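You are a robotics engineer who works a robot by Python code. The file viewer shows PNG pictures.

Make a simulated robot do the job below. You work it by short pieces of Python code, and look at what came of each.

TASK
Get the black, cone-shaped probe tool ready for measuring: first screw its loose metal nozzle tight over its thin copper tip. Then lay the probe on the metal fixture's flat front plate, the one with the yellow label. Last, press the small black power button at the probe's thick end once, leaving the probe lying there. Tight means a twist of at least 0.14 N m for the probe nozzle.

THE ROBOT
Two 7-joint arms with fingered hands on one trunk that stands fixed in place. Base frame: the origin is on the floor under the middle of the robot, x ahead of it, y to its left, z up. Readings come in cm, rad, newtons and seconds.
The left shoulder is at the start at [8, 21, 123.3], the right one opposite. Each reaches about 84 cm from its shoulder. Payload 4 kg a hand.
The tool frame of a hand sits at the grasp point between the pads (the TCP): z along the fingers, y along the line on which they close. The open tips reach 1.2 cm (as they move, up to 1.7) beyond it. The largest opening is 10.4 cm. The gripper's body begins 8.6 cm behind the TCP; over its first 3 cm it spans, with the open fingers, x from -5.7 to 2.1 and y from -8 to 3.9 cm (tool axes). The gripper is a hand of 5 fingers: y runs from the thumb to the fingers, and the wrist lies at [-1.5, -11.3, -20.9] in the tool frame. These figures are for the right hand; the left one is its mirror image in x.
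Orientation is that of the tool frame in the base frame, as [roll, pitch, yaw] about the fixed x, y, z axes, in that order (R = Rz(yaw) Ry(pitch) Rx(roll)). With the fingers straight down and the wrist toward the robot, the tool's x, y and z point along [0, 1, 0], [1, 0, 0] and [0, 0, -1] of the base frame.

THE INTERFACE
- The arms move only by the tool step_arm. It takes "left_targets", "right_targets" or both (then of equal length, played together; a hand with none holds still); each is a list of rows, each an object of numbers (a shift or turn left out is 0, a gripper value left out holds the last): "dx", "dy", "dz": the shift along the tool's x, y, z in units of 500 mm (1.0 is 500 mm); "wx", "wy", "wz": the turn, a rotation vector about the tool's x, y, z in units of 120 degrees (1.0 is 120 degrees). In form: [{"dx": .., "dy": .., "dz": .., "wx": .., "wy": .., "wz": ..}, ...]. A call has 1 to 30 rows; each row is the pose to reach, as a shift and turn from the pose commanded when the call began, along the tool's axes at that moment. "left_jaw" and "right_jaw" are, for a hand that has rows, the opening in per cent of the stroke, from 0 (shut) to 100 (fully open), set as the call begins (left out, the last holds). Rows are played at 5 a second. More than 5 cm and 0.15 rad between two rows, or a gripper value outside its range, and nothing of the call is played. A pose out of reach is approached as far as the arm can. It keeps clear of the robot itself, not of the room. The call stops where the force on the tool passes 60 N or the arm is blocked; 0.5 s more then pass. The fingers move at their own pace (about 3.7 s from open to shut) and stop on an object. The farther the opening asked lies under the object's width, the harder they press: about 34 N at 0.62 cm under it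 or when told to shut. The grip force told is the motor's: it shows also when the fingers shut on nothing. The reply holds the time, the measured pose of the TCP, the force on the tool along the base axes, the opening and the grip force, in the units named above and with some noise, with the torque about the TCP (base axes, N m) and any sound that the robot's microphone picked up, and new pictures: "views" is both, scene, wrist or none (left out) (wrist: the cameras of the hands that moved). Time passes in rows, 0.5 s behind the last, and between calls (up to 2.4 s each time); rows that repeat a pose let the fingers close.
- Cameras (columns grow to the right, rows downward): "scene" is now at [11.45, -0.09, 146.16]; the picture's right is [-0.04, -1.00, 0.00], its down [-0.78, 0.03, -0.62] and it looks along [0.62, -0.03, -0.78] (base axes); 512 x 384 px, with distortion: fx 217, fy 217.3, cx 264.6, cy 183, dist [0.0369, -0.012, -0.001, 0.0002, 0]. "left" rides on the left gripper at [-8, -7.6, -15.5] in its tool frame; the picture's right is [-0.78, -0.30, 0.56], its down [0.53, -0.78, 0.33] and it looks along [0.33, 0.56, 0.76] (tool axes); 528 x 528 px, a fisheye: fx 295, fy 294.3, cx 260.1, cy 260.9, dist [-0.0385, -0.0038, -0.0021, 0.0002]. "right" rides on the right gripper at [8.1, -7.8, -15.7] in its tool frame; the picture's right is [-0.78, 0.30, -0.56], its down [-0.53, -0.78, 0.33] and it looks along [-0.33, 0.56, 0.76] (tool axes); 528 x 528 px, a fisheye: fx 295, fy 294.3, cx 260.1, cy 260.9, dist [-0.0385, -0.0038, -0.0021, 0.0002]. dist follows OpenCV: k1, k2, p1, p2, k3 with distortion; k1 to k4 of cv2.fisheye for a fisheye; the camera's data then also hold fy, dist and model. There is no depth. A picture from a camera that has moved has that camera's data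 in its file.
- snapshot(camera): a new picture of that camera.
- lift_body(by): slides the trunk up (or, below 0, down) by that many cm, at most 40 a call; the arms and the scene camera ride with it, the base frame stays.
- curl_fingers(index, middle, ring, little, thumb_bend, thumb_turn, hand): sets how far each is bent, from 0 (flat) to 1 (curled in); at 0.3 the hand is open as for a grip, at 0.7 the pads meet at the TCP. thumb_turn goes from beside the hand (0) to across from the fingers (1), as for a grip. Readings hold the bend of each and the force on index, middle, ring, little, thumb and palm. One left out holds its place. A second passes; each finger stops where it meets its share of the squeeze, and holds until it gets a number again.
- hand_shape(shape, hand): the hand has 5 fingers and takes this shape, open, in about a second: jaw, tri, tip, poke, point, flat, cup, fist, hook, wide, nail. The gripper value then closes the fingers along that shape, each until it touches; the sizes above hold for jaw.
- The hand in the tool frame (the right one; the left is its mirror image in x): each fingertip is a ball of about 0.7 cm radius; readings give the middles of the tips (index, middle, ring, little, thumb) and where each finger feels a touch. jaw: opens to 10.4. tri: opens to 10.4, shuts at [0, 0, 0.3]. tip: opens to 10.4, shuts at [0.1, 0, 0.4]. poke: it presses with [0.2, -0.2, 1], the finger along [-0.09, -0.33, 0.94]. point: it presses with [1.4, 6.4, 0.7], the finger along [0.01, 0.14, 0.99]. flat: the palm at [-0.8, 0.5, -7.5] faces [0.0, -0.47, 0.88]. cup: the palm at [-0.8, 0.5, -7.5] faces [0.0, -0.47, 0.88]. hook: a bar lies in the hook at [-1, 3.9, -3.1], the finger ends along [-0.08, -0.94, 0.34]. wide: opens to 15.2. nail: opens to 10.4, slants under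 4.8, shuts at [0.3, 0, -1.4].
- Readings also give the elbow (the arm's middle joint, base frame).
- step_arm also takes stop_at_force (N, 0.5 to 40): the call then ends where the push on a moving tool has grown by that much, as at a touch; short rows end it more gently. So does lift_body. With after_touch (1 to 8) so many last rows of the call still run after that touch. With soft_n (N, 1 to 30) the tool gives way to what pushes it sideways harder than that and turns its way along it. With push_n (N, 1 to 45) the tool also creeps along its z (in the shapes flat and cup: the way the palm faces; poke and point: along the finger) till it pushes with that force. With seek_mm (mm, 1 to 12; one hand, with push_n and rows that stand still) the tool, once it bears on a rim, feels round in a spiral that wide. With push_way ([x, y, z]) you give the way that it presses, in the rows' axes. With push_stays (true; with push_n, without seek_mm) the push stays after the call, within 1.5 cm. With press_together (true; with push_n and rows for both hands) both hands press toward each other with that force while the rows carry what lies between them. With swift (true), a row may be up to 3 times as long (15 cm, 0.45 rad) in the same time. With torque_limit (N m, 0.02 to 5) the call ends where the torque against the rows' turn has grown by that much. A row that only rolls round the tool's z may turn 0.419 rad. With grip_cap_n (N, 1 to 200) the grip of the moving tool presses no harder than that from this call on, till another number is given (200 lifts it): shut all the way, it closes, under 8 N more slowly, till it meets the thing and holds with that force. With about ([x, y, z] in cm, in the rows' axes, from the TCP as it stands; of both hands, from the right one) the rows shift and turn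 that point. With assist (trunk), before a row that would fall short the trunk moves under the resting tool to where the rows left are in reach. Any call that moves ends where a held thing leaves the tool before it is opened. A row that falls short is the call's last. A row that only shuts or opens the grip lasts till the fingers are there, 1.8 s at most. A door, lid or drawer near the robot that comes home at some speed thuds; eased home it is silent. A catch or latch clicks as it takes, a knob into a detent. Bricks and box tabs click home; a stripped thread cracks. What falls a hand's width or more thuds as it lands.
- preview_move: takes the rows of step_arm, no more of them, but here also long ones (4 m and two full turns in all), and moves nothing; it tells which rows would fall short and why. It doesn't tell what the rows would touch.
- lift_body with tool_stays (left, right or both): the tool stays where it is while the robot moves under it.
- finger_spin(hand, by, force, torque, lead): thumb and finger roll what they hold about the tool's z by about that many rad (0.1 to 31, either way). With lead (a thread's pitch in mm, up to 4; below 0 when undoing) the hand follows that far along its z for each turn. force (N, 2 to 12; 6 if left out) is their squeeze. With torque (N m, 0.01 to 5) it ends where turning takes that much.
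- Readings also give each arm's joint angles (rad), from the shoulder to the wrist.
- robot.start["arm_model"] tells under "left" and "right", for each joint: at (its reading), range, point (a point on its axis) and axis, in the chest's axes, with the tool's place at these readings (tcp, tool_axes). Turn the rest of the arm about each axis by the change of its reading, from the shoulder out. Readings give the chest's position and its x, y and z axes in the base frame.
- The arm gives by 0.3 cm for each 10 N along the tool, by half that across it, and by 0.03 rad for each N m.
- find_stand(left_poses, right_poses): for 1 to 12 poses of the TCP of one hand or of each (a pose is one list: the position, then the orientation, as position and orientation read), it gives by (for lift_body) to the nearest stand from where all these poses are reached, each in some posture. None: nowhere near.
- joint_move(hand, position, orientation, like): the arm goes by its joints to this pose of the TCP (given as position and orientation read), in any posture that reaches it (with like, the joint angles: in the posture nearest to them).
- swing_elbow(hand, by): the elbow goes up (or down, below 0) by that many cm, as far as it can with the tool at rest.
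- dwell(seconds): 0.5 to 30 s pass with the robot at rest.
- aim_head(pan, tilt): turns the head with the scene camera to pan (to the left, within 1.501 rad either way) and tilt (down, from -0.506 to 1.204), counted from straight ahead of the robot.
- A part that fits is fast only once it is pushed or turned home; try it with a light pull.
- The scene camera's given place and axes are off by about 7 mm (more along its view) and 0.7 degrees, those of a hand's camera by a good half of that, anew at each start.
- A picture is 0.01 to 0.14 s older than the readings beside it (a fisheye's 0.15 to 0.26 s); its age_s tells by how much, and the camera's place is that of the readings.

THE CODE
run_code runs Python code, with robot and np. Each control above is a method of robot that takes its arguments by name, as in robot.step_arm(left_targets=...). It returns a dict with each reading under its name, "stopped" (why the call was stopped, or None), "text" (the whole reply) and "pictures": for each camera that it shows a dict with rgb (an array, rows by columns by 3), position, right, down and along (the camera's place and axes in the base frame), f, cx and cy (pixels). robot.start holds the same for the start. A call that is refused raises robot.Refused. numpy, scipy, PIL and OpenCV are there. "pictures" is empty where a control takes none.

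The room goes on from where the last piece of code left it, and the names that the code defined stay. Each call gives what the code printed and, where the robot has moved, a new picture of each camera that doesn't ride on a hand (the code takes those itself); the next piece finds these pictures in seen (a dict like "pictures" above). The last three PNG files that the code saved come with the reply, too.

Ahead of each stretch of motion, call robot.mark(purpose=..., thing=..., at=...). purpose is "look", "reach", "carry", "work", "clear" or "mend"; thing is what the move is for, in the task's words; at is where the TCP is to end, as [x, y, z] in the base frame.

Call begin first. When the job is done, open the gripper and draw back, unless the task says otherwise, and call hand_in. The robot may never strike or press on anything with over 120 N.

Request:
begin()

```text
The code runs in /workdir/runs/start0.
time_s: 0.0
left_position: [47.63, 38.34, 126.01]
left_orientation: [-3.139, 0.001, 1.57]
left_contact_force: [-0.1, -0.3, 0.5]
left_wrist_torque: [-0.02, -0.04, -0.03]
left_width: 10.38
left_gripper_force: 0.1
left_shape: jaw
left_bend: [0.3, 0.3, 0.3, 0.3, 0.3, 0.97]
left_finger forces: [0.0, 0.1, 0.1, 0.1, 0.0, 0.0]
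left_fingertips: [[-0.52, 5.74, 0.34], [1.11, 5.86, 0.41], [2.82, 5.98, -0.04], [4.3, 5.69, -1.87], [0.02, -5.89, 0.16]]
left_joint angles: [0.991, 1.538, -0.492, 1.501, 1.127, -2.014, 0.194]
left_elbow: [23.35, 46.71, 120.82]
right_position: [51.02, -7.78, 121.02]
right_orientation: [-3.139, 0.0, 1.569]
right_contact_force: [-0.4, 0.0, 0.3]
right_wrist_torque: [0.02, -0.01, 0.0]
right_width: 10.36
right_gripper_force: 0.2
right_shape: jaw
right_bend: [0.3, 0.3, 0.3, 0.3, 0.3, 0.97]
right_finger forces: [0.1, 0.1, 0.1, 0.0, 0.0, 0.1]
right_fingertips: [[0.55, 5.82, 0.29], [-1.06, 5.87, 0.37], [-2.81, 5.91, -0.03], [-4.26, 5.71, -1.91], [-0.08, -5.84, 0.14]]
right_joint angles: [-0.78, 1.377, 0.52, 1.628, -0.915, -2.016, -0.309]
right_elbow: [28.17, 0.16, 115.92]
trunk travel left (down, up): [-60.8, 23.2]
chest position: [0.33, 0.26, 123.3]
chest axes: [[1.0, -0.0002, -0.0027], [0.0002, 1.0, -0.0016], [0.0027, 0.0016, 1.0]]
head pan, tilt: [-0.04, 0.899]
at 0 s; pictures: scene
```

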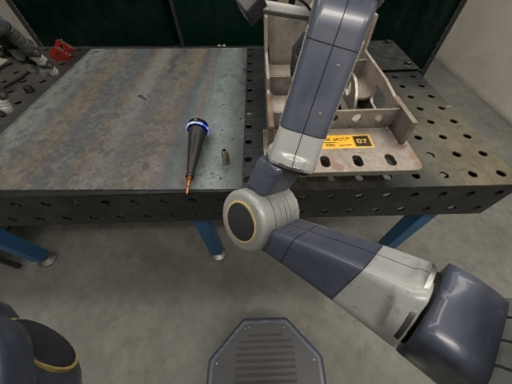

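```python
import numpy as np, cv2
from PIL import Image
print(robot.start.keys())
print(robot.start['arm_model'])
P={}
for c in ['scene','left','right']:
    r=robot.snapshot(camera=c)
    p=r['pictures'][c]; P[c]=p
    print(c,{k:v for k,v in p.items() if k!='rgb'})
    im=Image.fromarray(p['rgb'])
    im.resize((im.width*2,im.height*2),Image.LANCZOS).save(f'{c}.png')
print(r['text'])
```

```text
dict_keys(['stopped', 'text', 'time_s', 'left_position', 'left_orientation', 'left_contact_force', 'left_wrist_torque', 'left_width', 'left_gripper_force', 'left_shape', 'left_bend', 'left_finger forces', 'left_fingertips', 'left_joint angles', 'left_elbow', 'right_position', 'right_orientation', 'right_contact_force', 'right_wrist_torque', 'right_width', 'right_gripper_force', 'right_shape', 'right_bend', 'right_finger forces', 'right_fingertips', 'right_joint angles', 'right_elbow', 'trunk travel left (down, up)', 'chest position', 'chest axes', 'head pan, tilt', 'pictures', 'arm_model'])
{'left': {'at': [0.99205, 1.53833, -0.49166, 1.50011, 1.12836, -2.01463, 0.1946], 'range': [[-1.8675, 1.8675], [-1.15192, 2.16421], [-2.56563, 2.56563], [0.03491, 2.56563], [-2.86234, 2.86234], [-2.00713, 2.00713], [-3.00197, 3.00197]], 'point': [[7.65, 20.79, 7.06], [7.67, 20.81, 0.06], [12.59, 28.34, -0.2], [23.26, 46.38, -2.59], [26.51, 42.99, 6.02], [35.61, 39.39, 23.92], [39.84, 39.4, 18.34]], 'axis': [[-0.0027, -0.0016, 1.0], [0.8371, -0.547, 0.0014], [-0.5468, -0.8368, 0.0296], [0.7309, -0.4942, -0.4707], [-0.4461, 0.1761, -0.8775], [-0.1539, -0.9809, -0.1186], [-0.6047, -0.0015, 0.7965]], 'slides': [False, False, False, False, False, False, False], 'tcp': [47.03, 37.93, 3.03], 'tool_axes': [[-0.0001, 1.0, 0.0018], [1.0, 0.0001, 0.0036], [0.0036, 0.0018, -1.0]]}, 'right': {'at': [-0.77946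, 1.37759, 0.51924, 1.62787, -0.91508, -2.01498, -0.30875], 'range': [[-1.8675, 1.8675], [-1.15192, 2.16421], [-2.56563, 2.56563], [0.03491, 2.56563], [-2.86234, 2.86234], [-2.00713, 2.00713], [-3.00197, 3.00197]], 'point': [[7.65, -21.21, 7.0], [7.67, -21.19, 0.0], [13.96, -14.98, -1.71], [27.7, -0.02, -7.38], [30.33, -4.02, 1.17], [38.99, -9.65, 18.76], [43.23, -9.64, 13.19]], 'axis': [[0.0027, 0.0016, -1.0], [0.7029, -0.7113, 0.0007], [0.6986, 0.6901, -0.1892], [0.5437, -0.6838, -0.4867], [0.4246, -0.2761, 0.8623], [-0.2423, -0.9523, -0.1856], [0.6052, 0.0011, -0.7961]], 'slides': [False, False, False, False, False, False, False], 'tcp': [50.43, -8.12, -2.11], 'tool_axes': [[0.0005, 1.0, 0.0018], [1.0, -0.0005, 0.0042], [0.0042, 0.0018, -1.0]]}}
scene {'position': array([ 1.1450e+01, -9.0000e-02,  1.4616e+02]), 'right': array([-0.0402, -0.9992,  0.0017]), 'down': array([-0.7837,  0.0305, -0.6204]), 'along': array([ 0.6199, -0.0262, -0.7843]), 'f': 217.0, 'cx': 264.6, 'cy': 183.0, 'fy': 217.3, 'dist': array([ 0.0369, -0.012 , -0.001 ,  0.0002,  0.    ]), 'model': 'radial', 'age_s': 0.134}
left {'position': array([ 40.11,  30.22, 141.48]), 'right': array([-0.298 , -0.7761, -0.5558]), 'down': array([-0.7765,  0.5357, -0.3317]), 'along': array([ 0.5552,  0.3327, -0.7623]), 'f': 295.0, 'cx': 260.1, 'cy': 260.9, 'fy': 294.3, 'dist': array([-0.0385, -0.0038, -0.0021,  0.0002]), 'model': 'fisheye', 'age_s': 0.187}
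right {'position': array([ 43.3 ,   0.48, 136.72]), 'right': array([ 0.2957, -0.7755,  0.5578]), 'down': array([-0.7769, -0.5349, -0.3319]), 'along': array([ 0.5558, -0.3353, -0.7608]), 'f': 295.0, 'cx': 260.1, 'cy': 260.9, 'fy': 294.3, 'dist': array([-0.0385, -0.0038, -0.0021,  0.0002]), 'model': 'fisheye', 'age_s': 0.219}
taken
at 0 s; pictures: scene.png, left.png, right.png
```

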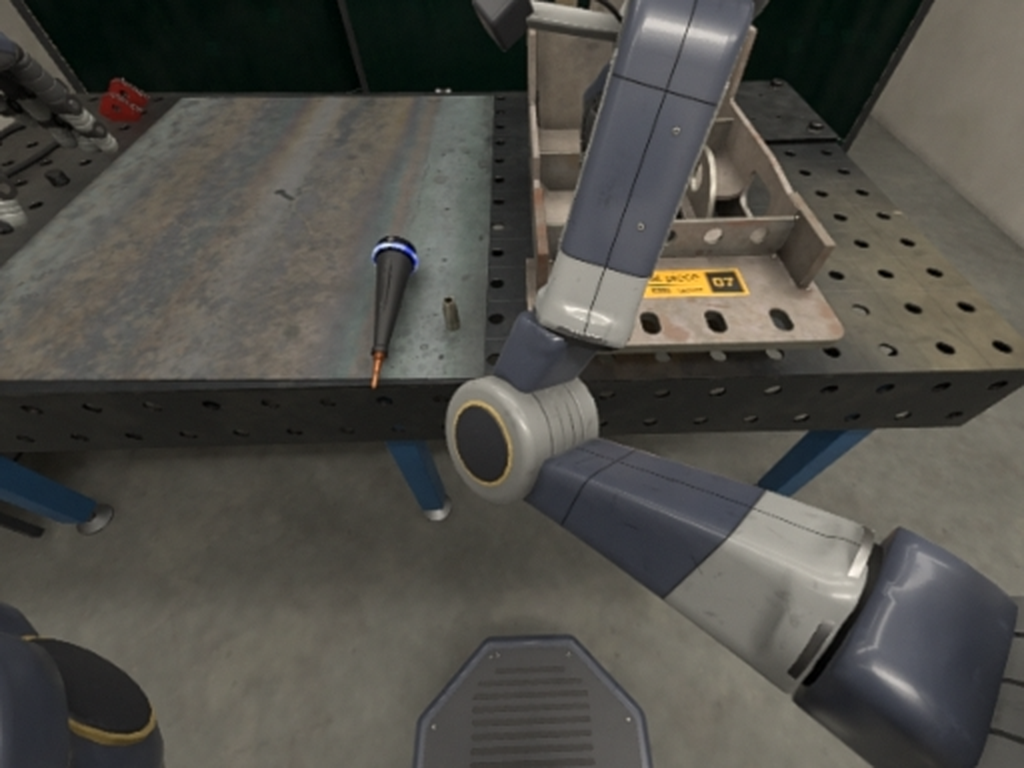

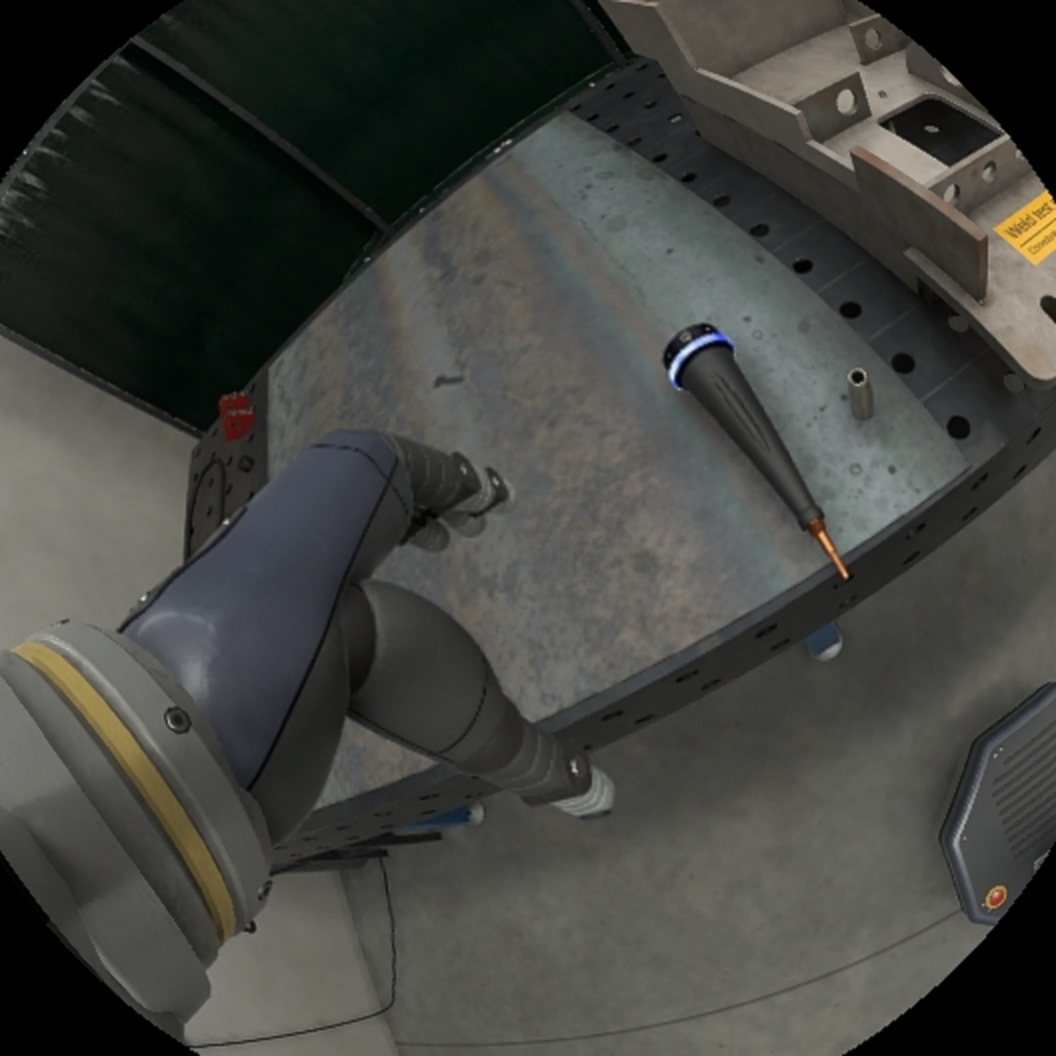

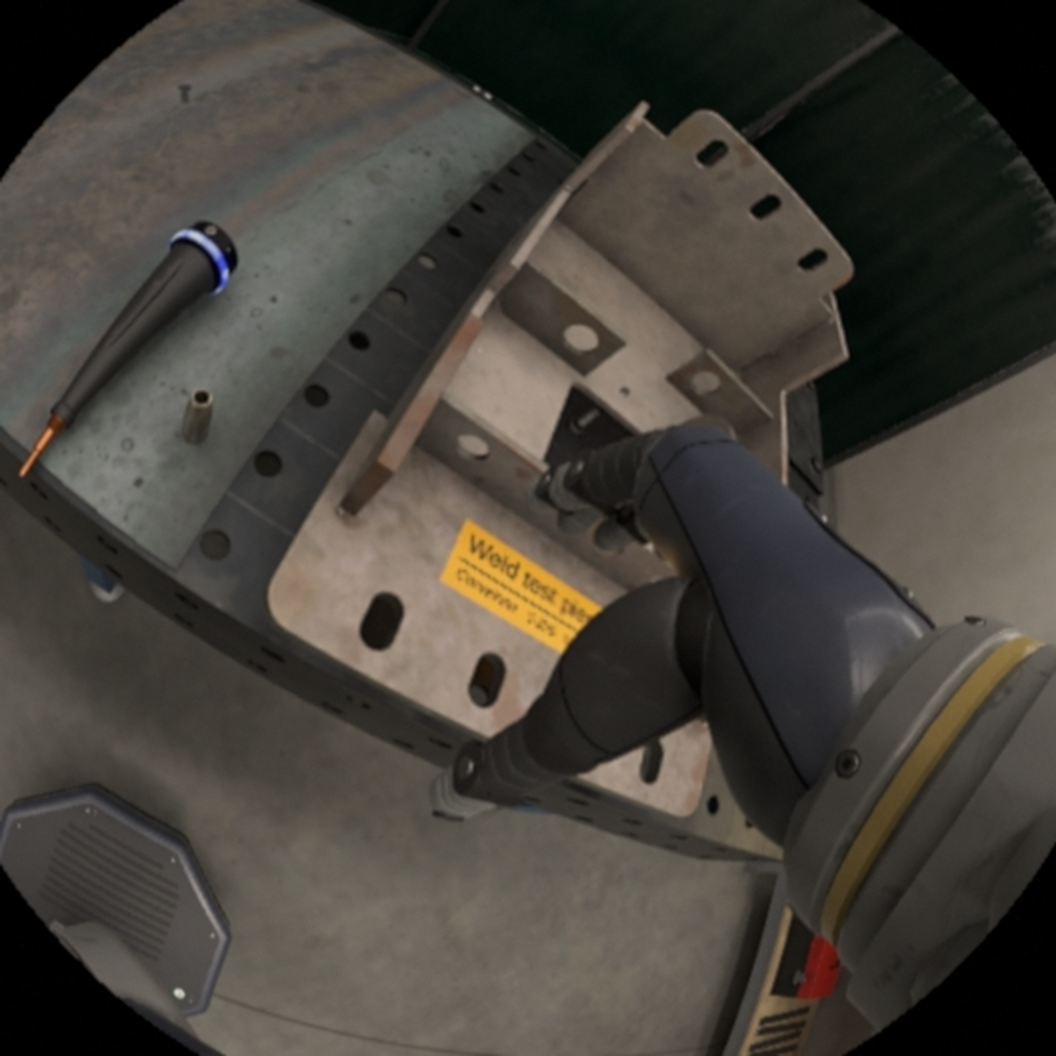

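```python
from scipy.spatial.transform import Rotation as Rot
from PIL import ImageDraw
def K(p): return np.array([[p['f'],0,p['cx']],[0,p.get('fy',p['f']),p['cy']],[0,0,1.]])
def ray(p,uv):
    pt=np.array(uv,float).reshape(1,1,2)
    if p['model']=='fisheye': n=cv2.fisheye.undistortPoints(pt,K(p),np.array(p['dist']))
    else: n=cv2.undistortPoints(pt,K(p),np.array(p['dist']))
    n=n.ravel()
    d=n[0]*p['right']+n[1]*p['down']+p['along']
    return np.array(p['position'],float),d/np.linalg.norm(d)
def proj(p,X):
    X=np.atleast_2d(np.array(X,float))-p['position']
    C=np.stack([X@p['right'],X@p['down'],X@p['along']],1)
    if p['model']=='fisheye':
        r=np.hypot(C[:,0],C[:,1]); th=np.arctan2(r,C[:,2]); k=p['dist']
        td=th*(1+k[0]*th**2+k[1]*th**4+k[2]*th**6+k[3]*th**8)
        r=np.maximum(r,1e-9)
        return np.stack([p['f']*td*C[:,0]/r+p['cx'],p['fy']*td*C[:,1]/r+p['cy']],1)
    uv,_=cv2.projectPoints(C.reshape(-1,1,3),np.zeros(3),np.zeros(3),K(p),np.array(p['dist']))
    return uv.reshape(-1,2)
def tri(obs):
    A=np.zeros((3,3));b=np.zeros(3);rs=[]
    for p,uv in obs:
        o,d=ray(p,uv);M=np.eye(3)-np.outer(d,d);A+=M;b+=M@o;rs.append((o,M))
    X=np.linalg.solve(A,b)
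    return X,[round(float(np.linalg.norm(M@(X-o))),2) for o,M in rs]
def onz(p,uv,z):
    o,d=ray(p,uv);return o+d*(z-o[2])/d[2]
def crop(p,box,name,s=None,pts=None,gamma=1.0,grid=10):
    a=p['rgb'] if isinstance(p,dict) else p
    a=(255*(np.clip(a,0,255)/255.)**gamma).astype(np.uint8)
    x0,y0,x1,y1=box
    if s is None: s=max(1,int(1000/max(x1-x0,y1-y0)))
    im=Image.fromarray(a).crop(box).resize(((x1-x0)*s,(y1-y0)*s),Image.BICUBIC)
    d=ImageDraw.Draw(im)
    for x in range((x0//grid+1)*grid,x1,grid):
        X=(x-x0+.5)*s; d.line([X,0,X,8],fill='yellow'); d.text((X-8,10),str(x),fill='yellow')
    for y in range((y0//grid+1)*grid,y1,grid):
        Y=(y-y0+.5)*s; d.line([0,Y,8,Y],fill='yellow'); d.text((10,Y-5),str(y),fill='yellow')
    if pts is not None:
        for u,v in pts:
            X=(u-x0+.5)*s;Y=(v-y0+.5)*s; d.ellipse([X-1.5,Y-1.5,X+1.5,Y+1.5],fill='lime')
    im.save(name); return s
def avgsnap(c,n=6):
    ps=[robot.snapshot(camera=c)['pictures'][c] for _ in range(n)]
    p=dict(ps[-1]); p['rgb']=np.mean([q['rgb'].astype(float) for q in ps],0).round().astype(np.uint8)
    for k in ['position','right','down','along']: p[k]=np.mean([q[k] for q in ps],0)
    return p
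P0={c:avgsnap(c) for c in ['scene','left','right']}
print(crop(P0['scene'],(160,105,260,205),'a.png',gamma=.7))
print(crop(P0['left'],(315,150,457,300),'b.png',gamma=.7))
print(crop(P0['right'],(0,100,142,242),'c.png',gamma=.7))
```

```text
10
6
7
at 0 s; pictures: a.png, b.png, c.png
```

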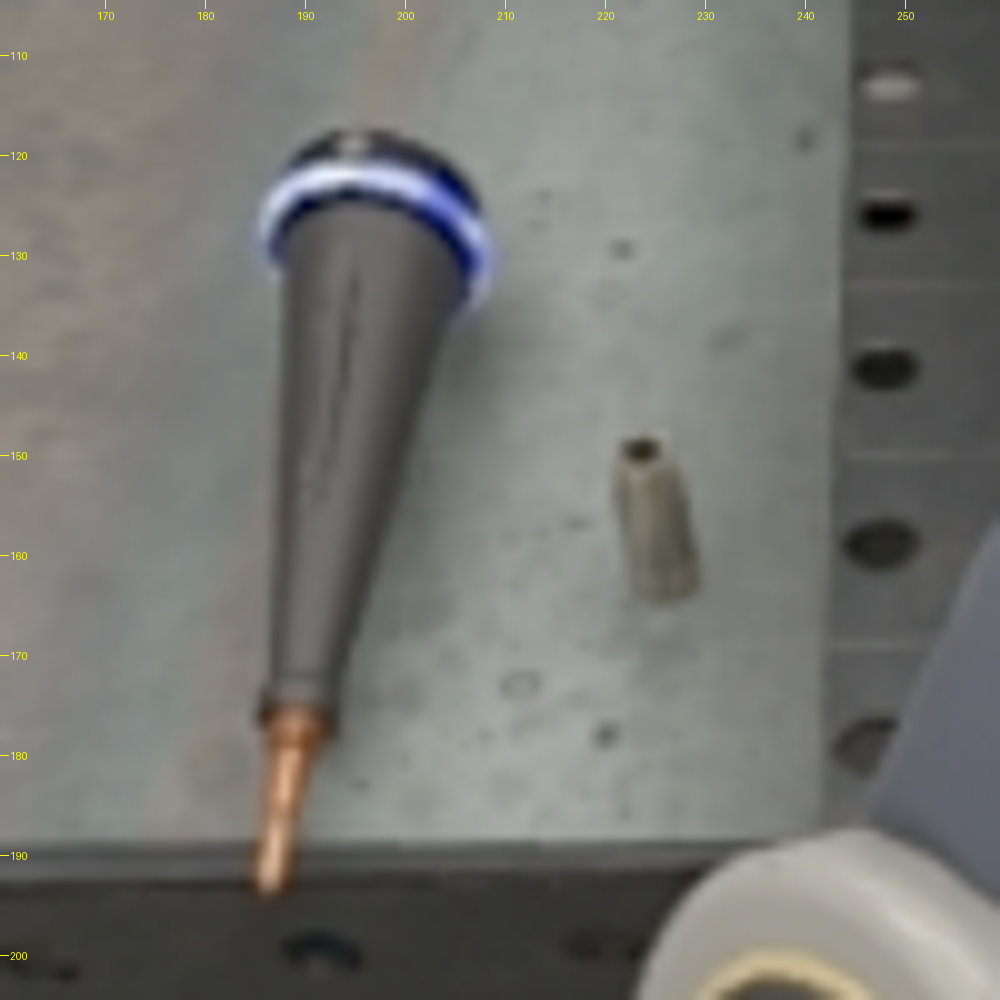

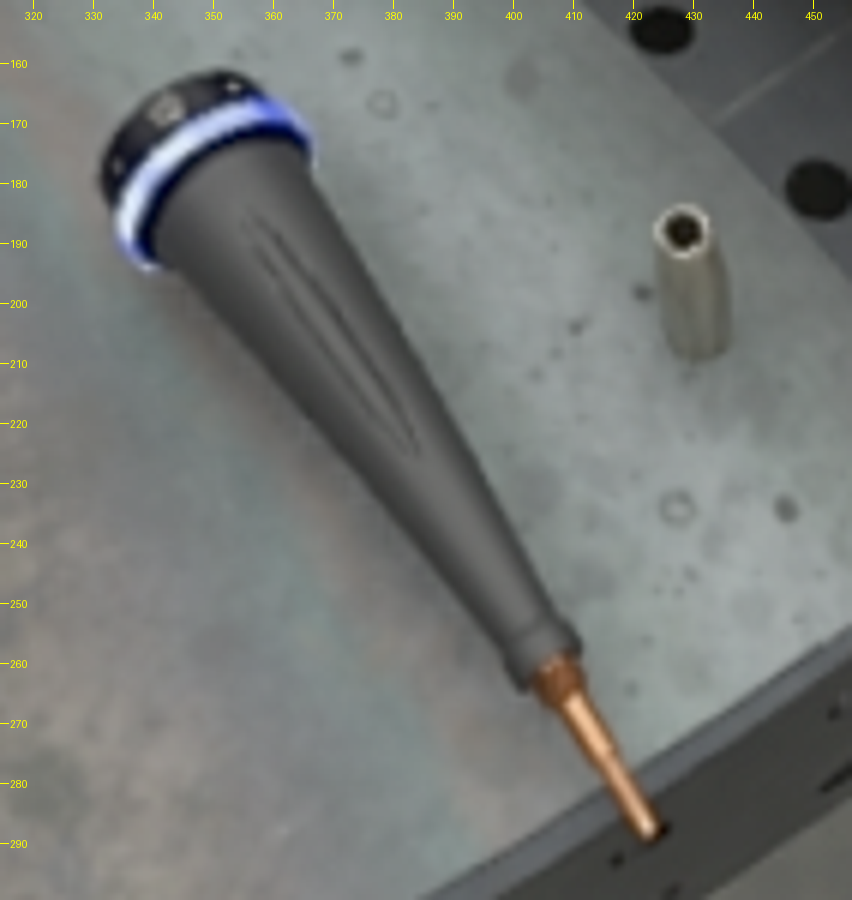

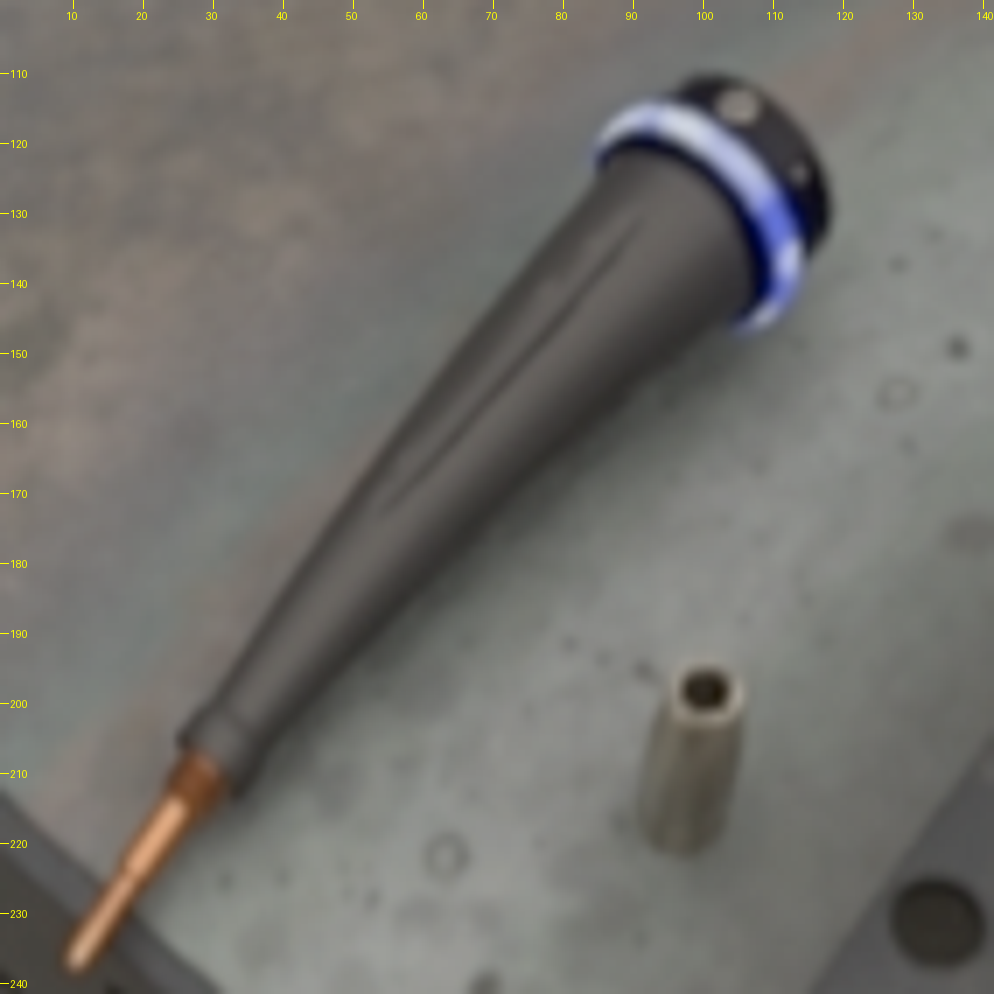

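```python
C={'noz_top':[(223.5,149.4),(428.4,187.9),(100.3,198.0)],
'noz_base':[(226.2,162.5),(431.0,205.5),(96.8,217.5)],
'tip':[(186.3,193.3),(423,288.3),(10.3,237.2)],
'button':[(194.6,118.9),(342.3,167.5),(105.0,114.4)],
'mark':[(211.4,172.9),(427.4,234.3),(63.4,221.9)],
'spot':[(220.1,178.0),(445.6,234.3),(68.8,240.4)],
'spot2':[(221.8,129.4),(373.0,159.0),(136.3,149.2)],
'mark2':[(220.2,134.0),(378.4,166.8),(127.7,155.9)],
'hole1':[(247.6,158.9),(451,181.1),(133.4,231.3)],
'hole2':[(248,141.4),(424.8,154.7),(157.8,197.5)],
'shoulder':[(189.2,176.3),(406.3,260.8),(29,209.3)],
'ringc':[(197.2,130.3),(350.5,182),(99,131.5)]}
for k,v in C.items():
    X,e=tri(zip([P0['scene'],P0['left'],P0['right']],v)); X2,e2=tri(zip([P0['left'],P0['right']],v[1:]))
    print(k,X.round(2),e,X2.round(2),e2)
print(crop(P0['scene'],(240,90,440,200),'a.png',gamma=.8))
print(crop(P0['left'],(380,40,528,230),'b.png',gamma=.8))
print(crop(P0['right'],(90,150,380,430),'c.png',gamma=.8,s=4))
```

```text
noz_top [68.4  12.83 92.13] [1.38, 1.03, 0.6] [68.82 13.17 90.17] [0.02, 0.02]
noz_base [68.3  12.78 85.41] [1.46, 1.13, 0.75] [68.92 13.09 82.69] [0.11, 0.11]
tip [54.23 24.73 86.37] [0.98, 0.85, 0.6] [54.28 25.31 84.23] [0.1, 0.1]
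button [83.25 24.63 94.29] [1.52, 1.05, 0.72] [84.1  25.3  92.35] [0.01, 0.01]
mark [63.24 17.66 85.75] [1.24, 1.0, 0.63] [63.6  18.1  83.39] [0.07, 0.07]
spot [60.97 14.41 85.56] [1.2, 0.95, 0.55] [61.19 14.77 83.47] [0.06, 0.06]
spot2 [87.58 16.08 85.7 ] [1.67, 1.14, 0.73] [88.5  16.6  83.51] [0.02, 0.02]
mark2 [84.57 16.46 85.72] [1.61, 1.11, 0.73] [85.48 16.96 83.46] [0.04, 0.04]
hole1 [70.48  4.85 84.93] [1.47, 1.06, 0.61] [70.94  5.01 82.77] [0.04, 0.04]
hole2 [80.46  4.82 84.87] [1.64, 1.15, 0.65] [81.18  5.01 82.68] [0.03, 0.03]
shoulder [60.44 24.66 87.51] [1.21, 0.99, 0.7] [60.72 25.35 85.14] [0.12, 0.12]
ringc [82.68 24.76 89.37] [1.49, 1.09, 0.7] [83.66 25.46 87.11] [0.01, 0.01]
5
5
4
at 0 s; pictures: a.png, b.png, c.png
```

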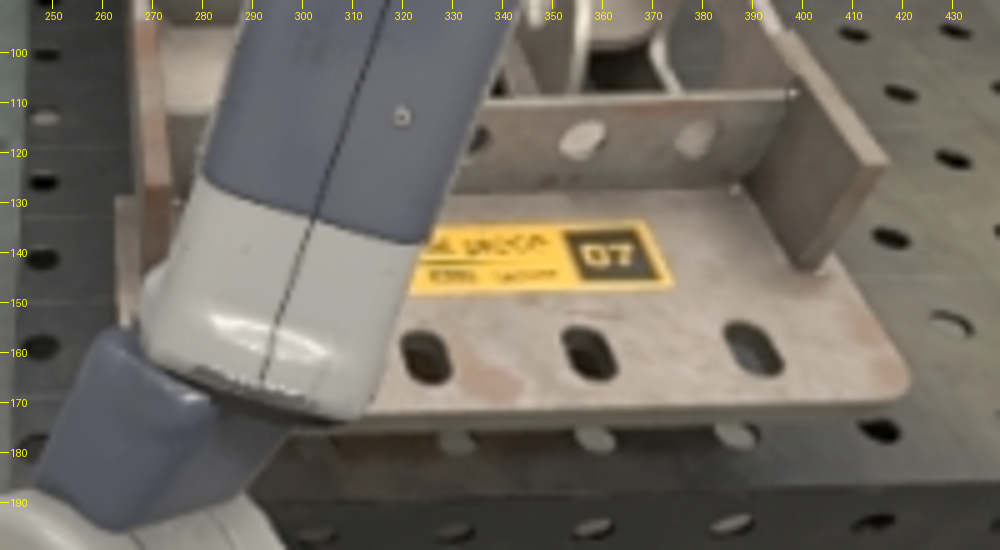

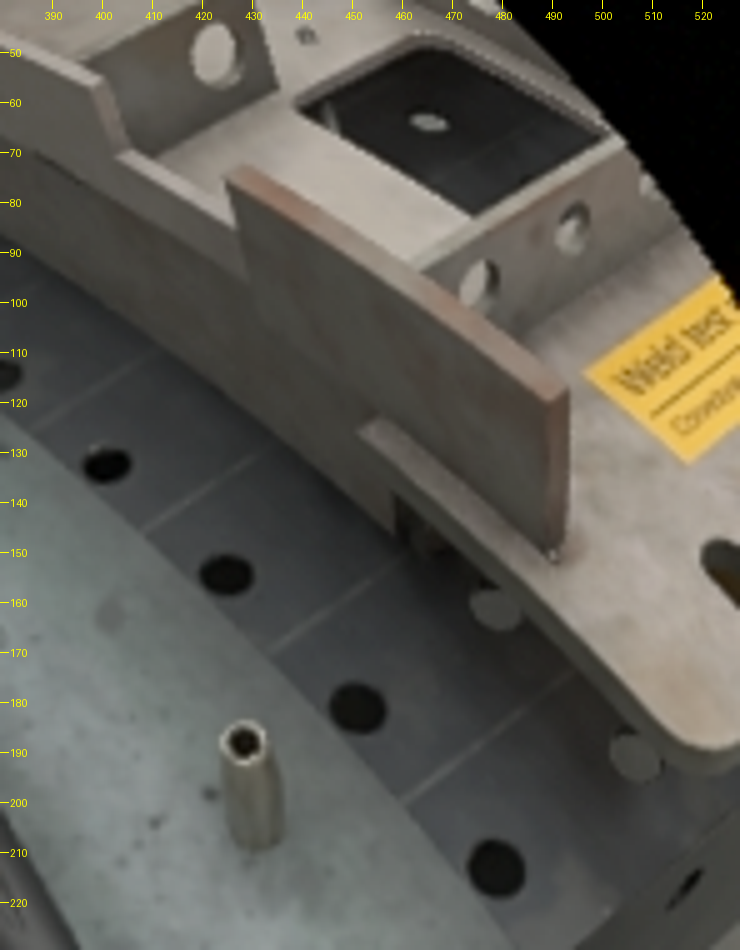

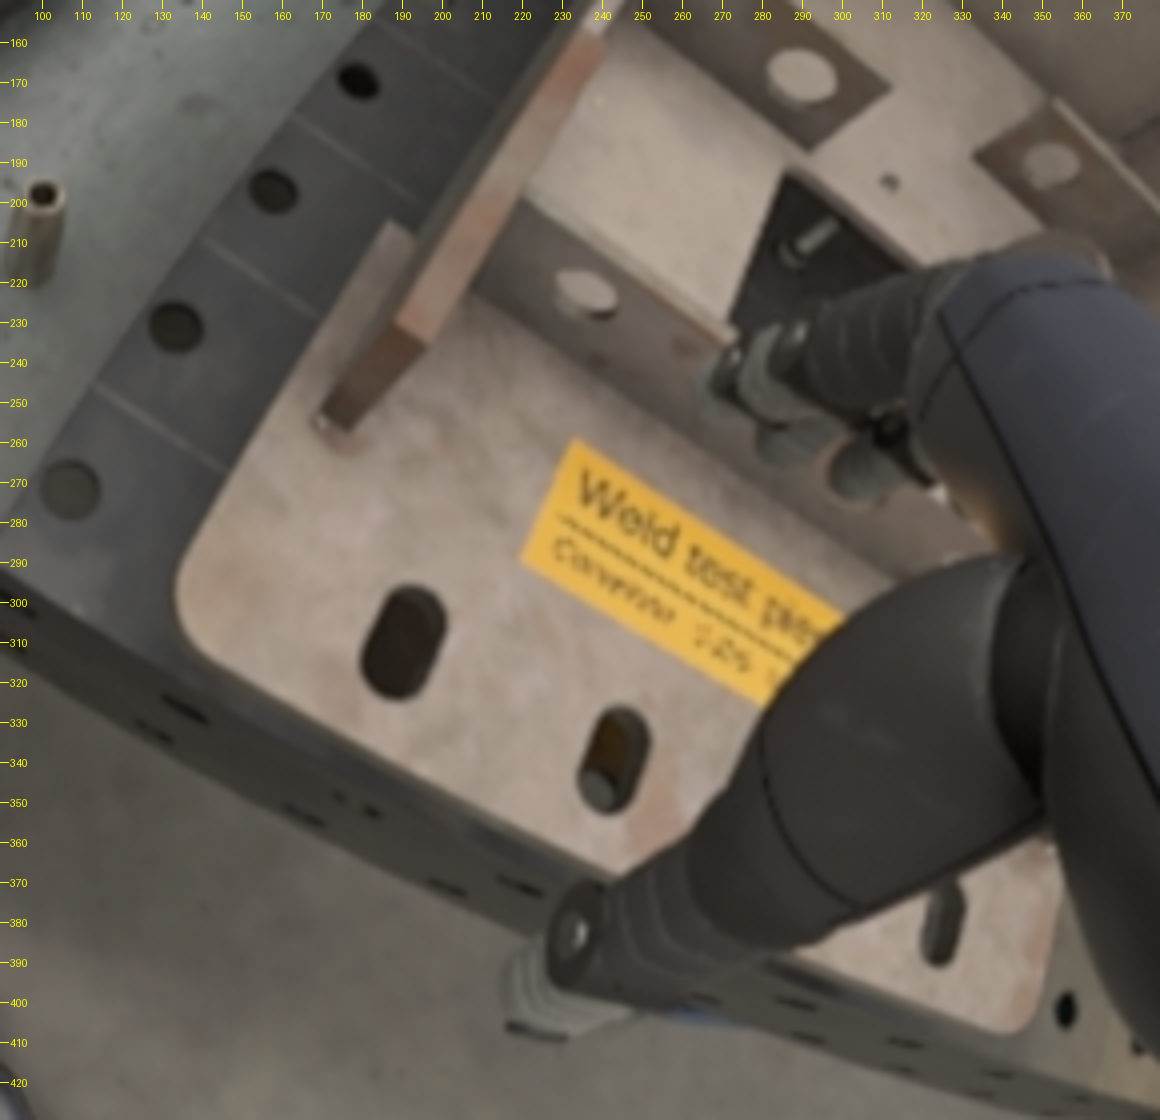

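```python
def ortho(p,z,xr,yr,res=0.1):
    xs=np.arange(xr[1],xr[0],-res); ys=np.arange(yr[1],yr[0],-res)
    Xg,Yg=np.meshgrid(xs,ys,indexing='ij')
    uv=proj(p,np.stack([Xg.ravel(),Yg.ravel(),np.full(Xg.size,z)],1)).astype(np.float32)
    return cv2.remap(p['rgb'],uv[:,0].reshape(Xg.shape),uv[:,1].reshape(Xg.shape),cv2.INTER_CUBIC)
for c,n in zip(['scene','left','right'],'abc'):
    Image.fromarray(ortho(P0[c],84.5,(45,145),(-70,80),0.125)).save(n+'.png')
```

```text
at 0 s; pictures: a.png, b.png, c.png
```

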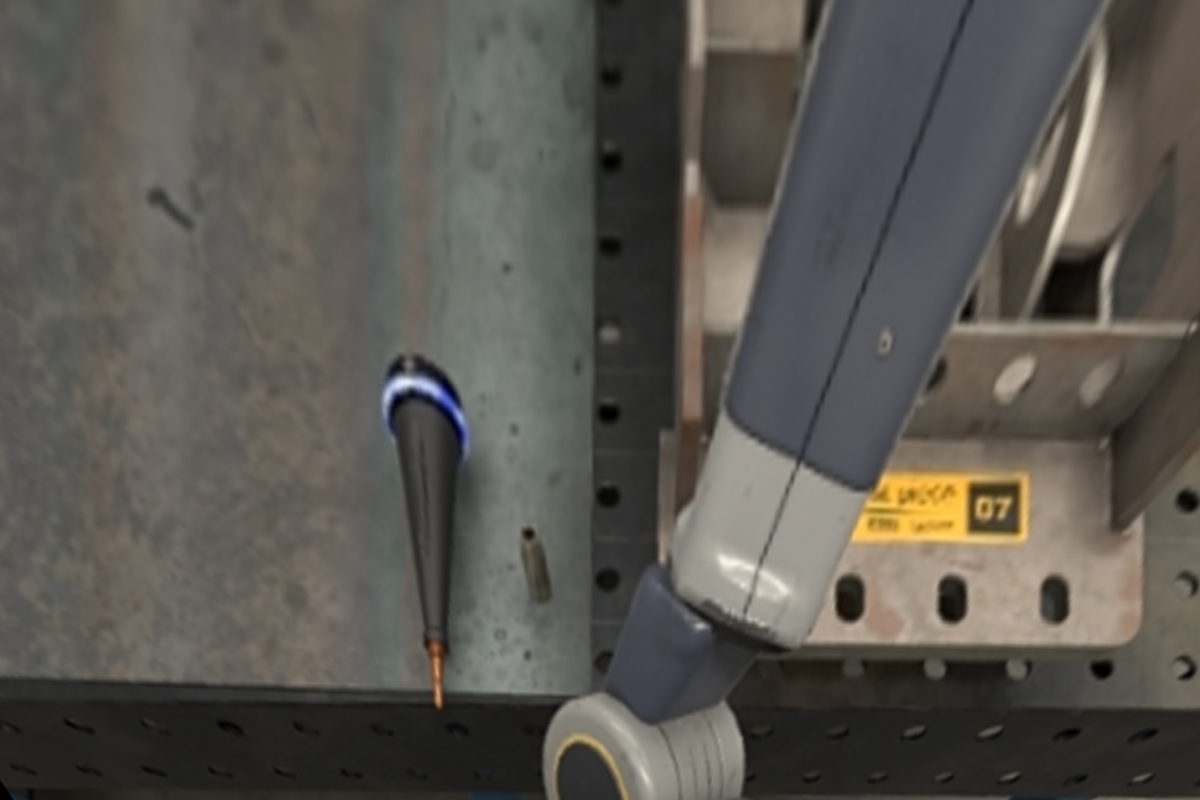

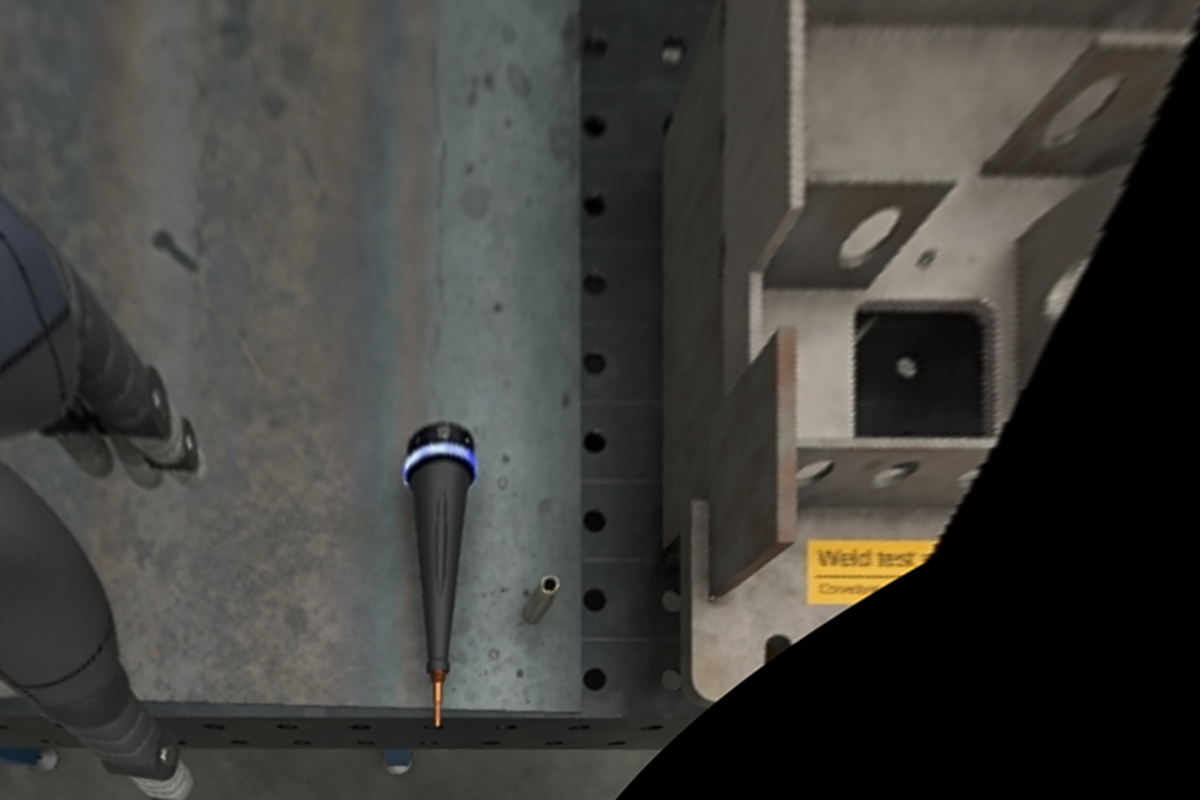

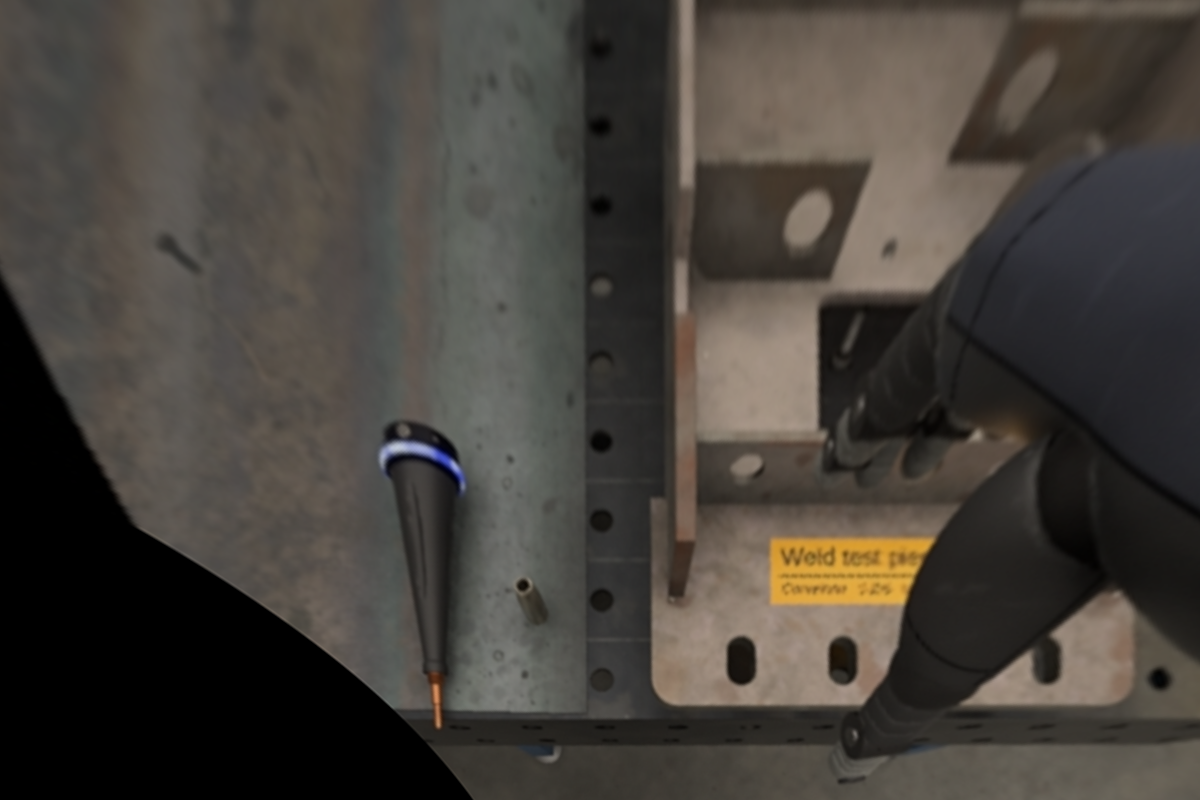

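```python
from scipy.optimize import least_squares
from scipy.sparse import lil_matrix
for c in P0: P0[c]['cam']=c
CAL={c:np.zeros(6) for c in P0}
def cal(p,x=None):
    x=CAL[p['cam']] if x is None else x
    R=np.stack([p['right'],p['down'],p['along']],1)
    U,_,Vt=np.linalg.svd(R);R=U@Vt
    q=dict(p); q['position']=p['position']+R@x[:3]
    R=R@Rot.from_rotvec(x[3:]).as_matrix()
    q['right'],q['down'],q['along']=R.T
    return q
def o2uv(p,uv): return proj(p,[145-uv[1]*.125,80-uv[0]*.125,84.5])[0]
VIEWS={'s0':P0['scene'],'l0':P0['left'],'r0':P0['right']}
OBS=[] # view, key, uv, sigma
for k,v in C.items():
    if k in('ringc','hole1','hole2','noz_base','shoulder'): continue
    key=('sheet',k) if k[:4] in('mark','spot') else ('free',k)
    for vn,uv in zip(['s0','l0','r0'],v): OBS.append((vn,key,np.array(uv),0.4))
H={'s0':{(1,0):(607,579),(2,0):(608,496),(3,0):(609,412),(4,0):(609.5,329),(5,0):(610,245),(6,0):(611,160),(7,0):(611.5,75),(0,6):(1101,668),(0,7):(1184,667)},
'l0':{(0,0):(594,679),(1,0):(594,600),(2,0):(594,521),(3,0):(594,442),(4,0):(594,363),(5,0):(594.5,284),(6,0):(594.5,205),(7,0):(594.5,126),(0,1):(672,680),(1,1):(672,600.5)},
'r0':{(0,0):(602,679),(1,0):(602,600),(2,0):(601.5,520),(3,0):(601,441),(4,0):(601,362),(5,0):(601,284),(6,0):(600,204.5),(7,0):(600,126),(0,7):(1160,678.5)}}
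for vn in H:
    for ij,uv in H[vn].items(): OBS.append((vn,('hole',ij),o2uv(VIEWS[vn],uv),0.5))
for key,d in {('free','lab1'):{'l0':(496,114),'r0':(233.2,258.7)},('free','lab2'):{'l0':(517.3,132.3),'r0':(219.3,289.6)},
 ('free','slot2'):{'s0':(324.8,160.8),'r0':(243,339.5)},('free','weld'):{'l0':(490,150.5),'r0':(170.3,255)},('free','pc'):{'s0':(262.6,128.8),'l0':(451,125.8),'r0':(186.8,204.5)}}.items():
    for vn,uv in d.items(): OBS.append((vn,key,np.array(uv),0.6))
def BA(OBS,verbose=True):
    global CAL,ZS,PTS
    keys=sorted({o[1] for o in OBS if o[1][0]!='hole'},key=str)
    x0=list(np.concatenate([CAL[c] for c in ['scene','left','right']]))+[globals().get('ZS',84.3),60,5,83.7,0,10.]
    idx={}
    for k in keys:
        ob=[(cal(VIEWS[o[0]]),o[2]) for o in OBS if o[1]==k]
        idx[k]=len(x0)
        x0+=list(onz(*ob[-1],x0[18])[:2]) if k[0]=='sheet' else list(tri(ob)[0])
    x0=np.array(x0)
    def pt(x,k):
        if k[0]=='sheet': return [x[idx[k]],x[idx[k]+1],x[18]]
        if k[0]=='free': return x[idx[k]:idx[k]+3]
        i,j=k[1];a=x[22];s=x[23]
        return [x[19]+s*(i*np.cos(a)+j*np.sin(a)),x[20]+s*(i*np.sin(a)-j*np.cos(a)),x[21]]
    vns=sorted({o[0] for o in OBS}); by={v:[o for o in OBS if o[0]==v] for v in vns}
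    ci={'scene':0,'left':6,'right':12}
    sig=np.array([.45,.45,.8]+[.008]*3+([.25,.25,.4]+[.0045]*3)*2)
    def res(x):
        r=[x[:18]/sig,[(x[23]-10)/.05]]
        for v in vns:
            p=VIEWS[v];q=cal(p,x[ci[p['cam']]:ci[p['cam']]+6])
            e=(proj(q,[pt(x,o[1]) for o in by[v]])-np.array([o[2] for o in by[v]]))/np.array([o[3] for o in by[v]])[:,None]
            e=e.ravel(); r.append(np.sign(e)*np.sqrt(2*4*(np.sqrt(1+e*e/4)-1)))
        return np.concatenate(r)
    s=least_squares(res,x0,x_scale='jac',max_nfev=30);x=s.x
    cov=np.linalg.pinv(s.jac.T@s.jac);sd=np.sqrt(np.diag(cov))
    for c in ci:
        CAL[c]=x[ci[c]:ci[c]+6].copy()
        if verbose: print(c,CAL[c][:3].round(2),np.degrees(CAL[c][3:]).round(2),'sd',sd[ci[c]:ci[c]+3].round(2),np.degrees(sd[ci[c]+3:ci[c]+6]).round(2))
    ZS=x[18];PTS={k:np.array(pt(x,k)) for k in keys}
    print('zs,grid',x[18:24].round(3),sd[18:24].round(3),'rms',np.sqrt(np.mean(s.fun[19:]**2)).round(2),len(OBS))
    for k in keys:
        if k[0]=='free' and verbose: print(k[1],PTS[k].round(2),sd[idx[k]:idx[k]+3].round(2))
BA(OBS)
for k,v in C.items():
    X,e=tri(zip([cal(P0[c]) for c in ['scene','left','right']],v)); print(k,X.round(2),e)
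```

```text
scene [-0.31  0.56  1.19] [-0.67 -0.42 -0.32] sd [0.31 0.27 0.31] [0.16 0.19 0.17]
left [ 0.02 -0.15 -0.36] [ 0.11  0.18 -0.22] sd [0.21 0.2  0.28] [0.16 0.18 0.18]
right [-0.   -0.06 -0.11] [0.08 0.04 0.22] sd [0.21 0.19 0.27] [0.14 0.17 0.15]
zs,grid [ 8.4861e+01  6.0360e+01  4.9620e+00  8.4241e+01 -1.0000e-03  1.0014e+01] [0.401 0.251 0.236 0.386 0.003 0.047] rms 0.24 60
button [83.53 24.94 93.37] [0.37 0.26 0.41]
lab1 [ 71.46 -13.11  94.34] [0.41 0.32 0.56]
lab2 [ 64.72 -13.04  94.38] [0.35 0.31 0.56]
noz_top [68.36 12.98 91.44] [0.29 0.23 0.4 ]
pc [75.59 -0.92 94.34] [0.37 0.26 0.45]
slot2 [ 58.88 -20.27  94.5 ] [0.36 0.36 0.59]
tip [54.12 24.92 85.54] [0.25 0.24 0.43]
weld [65.38 -3.06 94.23] [0.32 0.25 0.49]
noz_top [68.36 12.98 91.45] [0.03, 0.02, 0.01]
noz_base [68.29 12.93 84.63] [0.15, 0.1, 0.18]
tip [54.11 24.92 85.52] [0.03, 0.02, 0.02]
button [83.53 24.95 93.36] [0.03, 0.02, 0.03]
mark [63.21 17.83 84.93] [0.05, 0.02, 0.05]
spot [60.87 14.55 84.85] [0.03, 0.02, 0.03]
spot2 [87.77 16.32 84.81] [0.04, 0.01, 0.03]
mark2 [84.75 16.7  84.83] [0.01, 0.02, 0.03]
hole1 [70.36  4.99 84.37] [0.03, 0.03, 0.05]
hole2 [80.4   4.99 84.27] [0.04, 0.03, 0.01]
shoulder [60.44 24.9  86.56] [0.09, 0.06, 0.07]
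ringc [83.   25.09 88.34] [0.06, 0.05, 0.07]
at 0 s; pictures: none, as the robot has not moved
```

```python
def unit(v): v=np.array(v,float); return v/np.linalg.norm(v)
def circ(c,a,r,n=40):
    a=unit(a);u=unit(np.cross(a,[.3,.5,.81]));v=np.cross(a,u);t=np.linspace(0,2*np.pi,n,endpoint=False)
    return np.array(c)+r*(np.outer(np.cos(t),u)+np.outer(np.sin(t),v))
def axview(p,o,a,sr,w=5,res=0.03,gamma=.7):
    # resample picture on the plane through the axis that faces the camera
    a=unit(a);n=unit(np.cross(a,p['position']-o))
    ss=np.arange(sr[0],sr[1],res);ws=np.arange(-w,w,res)
    Wg,Sg=np.meshgrid(ws,ss,indexing='ij')
    X=o+Sg[...,None]*a+Wg[...,None]*n
    uv=proj(p,X.reshape(-1,3)).astype(np.float32)
    im=cv2.remap(p['rgb'],uv[:,0].reshape(Wg.shape),uv[:,1].reshape(Wg.shape),cv2.INTER_CUBIC)
    im=Image.fromarray((255*(im/255.)**gamma).astype(np.uint8));d=ImageDraw.Draw(im)
    for s in range(int(np.ceil(sr[0])),int(sr[1])+1):
        X=(s-sr[0])/res;d.line([X,0,X,6],fill='yellow');d.text((X-4,7),str(s),fill='yellow')
        for k in range(-int(w),int(w)+1):
            Y=(k+w)/res; d.ellipse([X-1,Y-1,X+1,Y+1],fill='red' if k==0 else 'yellow')
    return np.array(im)
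tip0=np.array([54.11,24.92,85.52]);ax0=unit(np.array([82,24.95,89.3])-tip0)
Image.fromarray(np.vstack([axview(cal(P0[c]),tip0,ax0,(-2,38),5.5) for c in ['scene','left','right']])).save('a.png')
Image.fromarray(np.vstack([ortho(cal(P0[c]),94.35,(50,80),(-55,5),0.05) for c in ['scene','right']])).save('b.png')
Image.fromarray(np.vstack([axview(cal(P0[c]),np.array([68.36,12.98,84.86]),[0,0,1],(-4,10),2.2,res=.015) for c in ['scene','left','right']])).save('c.png')
for k,d in {'wall front top L':{'l0':(489.5,120.5),'r0':(188,230)},'wall front top R':{'l0':(493,117.5),'r0':(197,235.5)},'wall back top':{'l0':(428.5,72.8),'r0':(241,161)}}.items():
    print(k,tri([(cal(VIEWS[v]),uv) for v,uv in d.items()]))
```

```text
wall front top L (array([ 65.51343428,  -2.68461694, 102.92291321]), [0.04, 0.04])
wall front top R (array([ 65.75920247,  -4.19847726, 102.66707385]), [0.04, 0.04])
wall back top (array([ 83.94073268,  -4.10357979, 102.87993921]), [0.03, 0.03])
at 0 s; pictures: a.png, b.png, c.png
```

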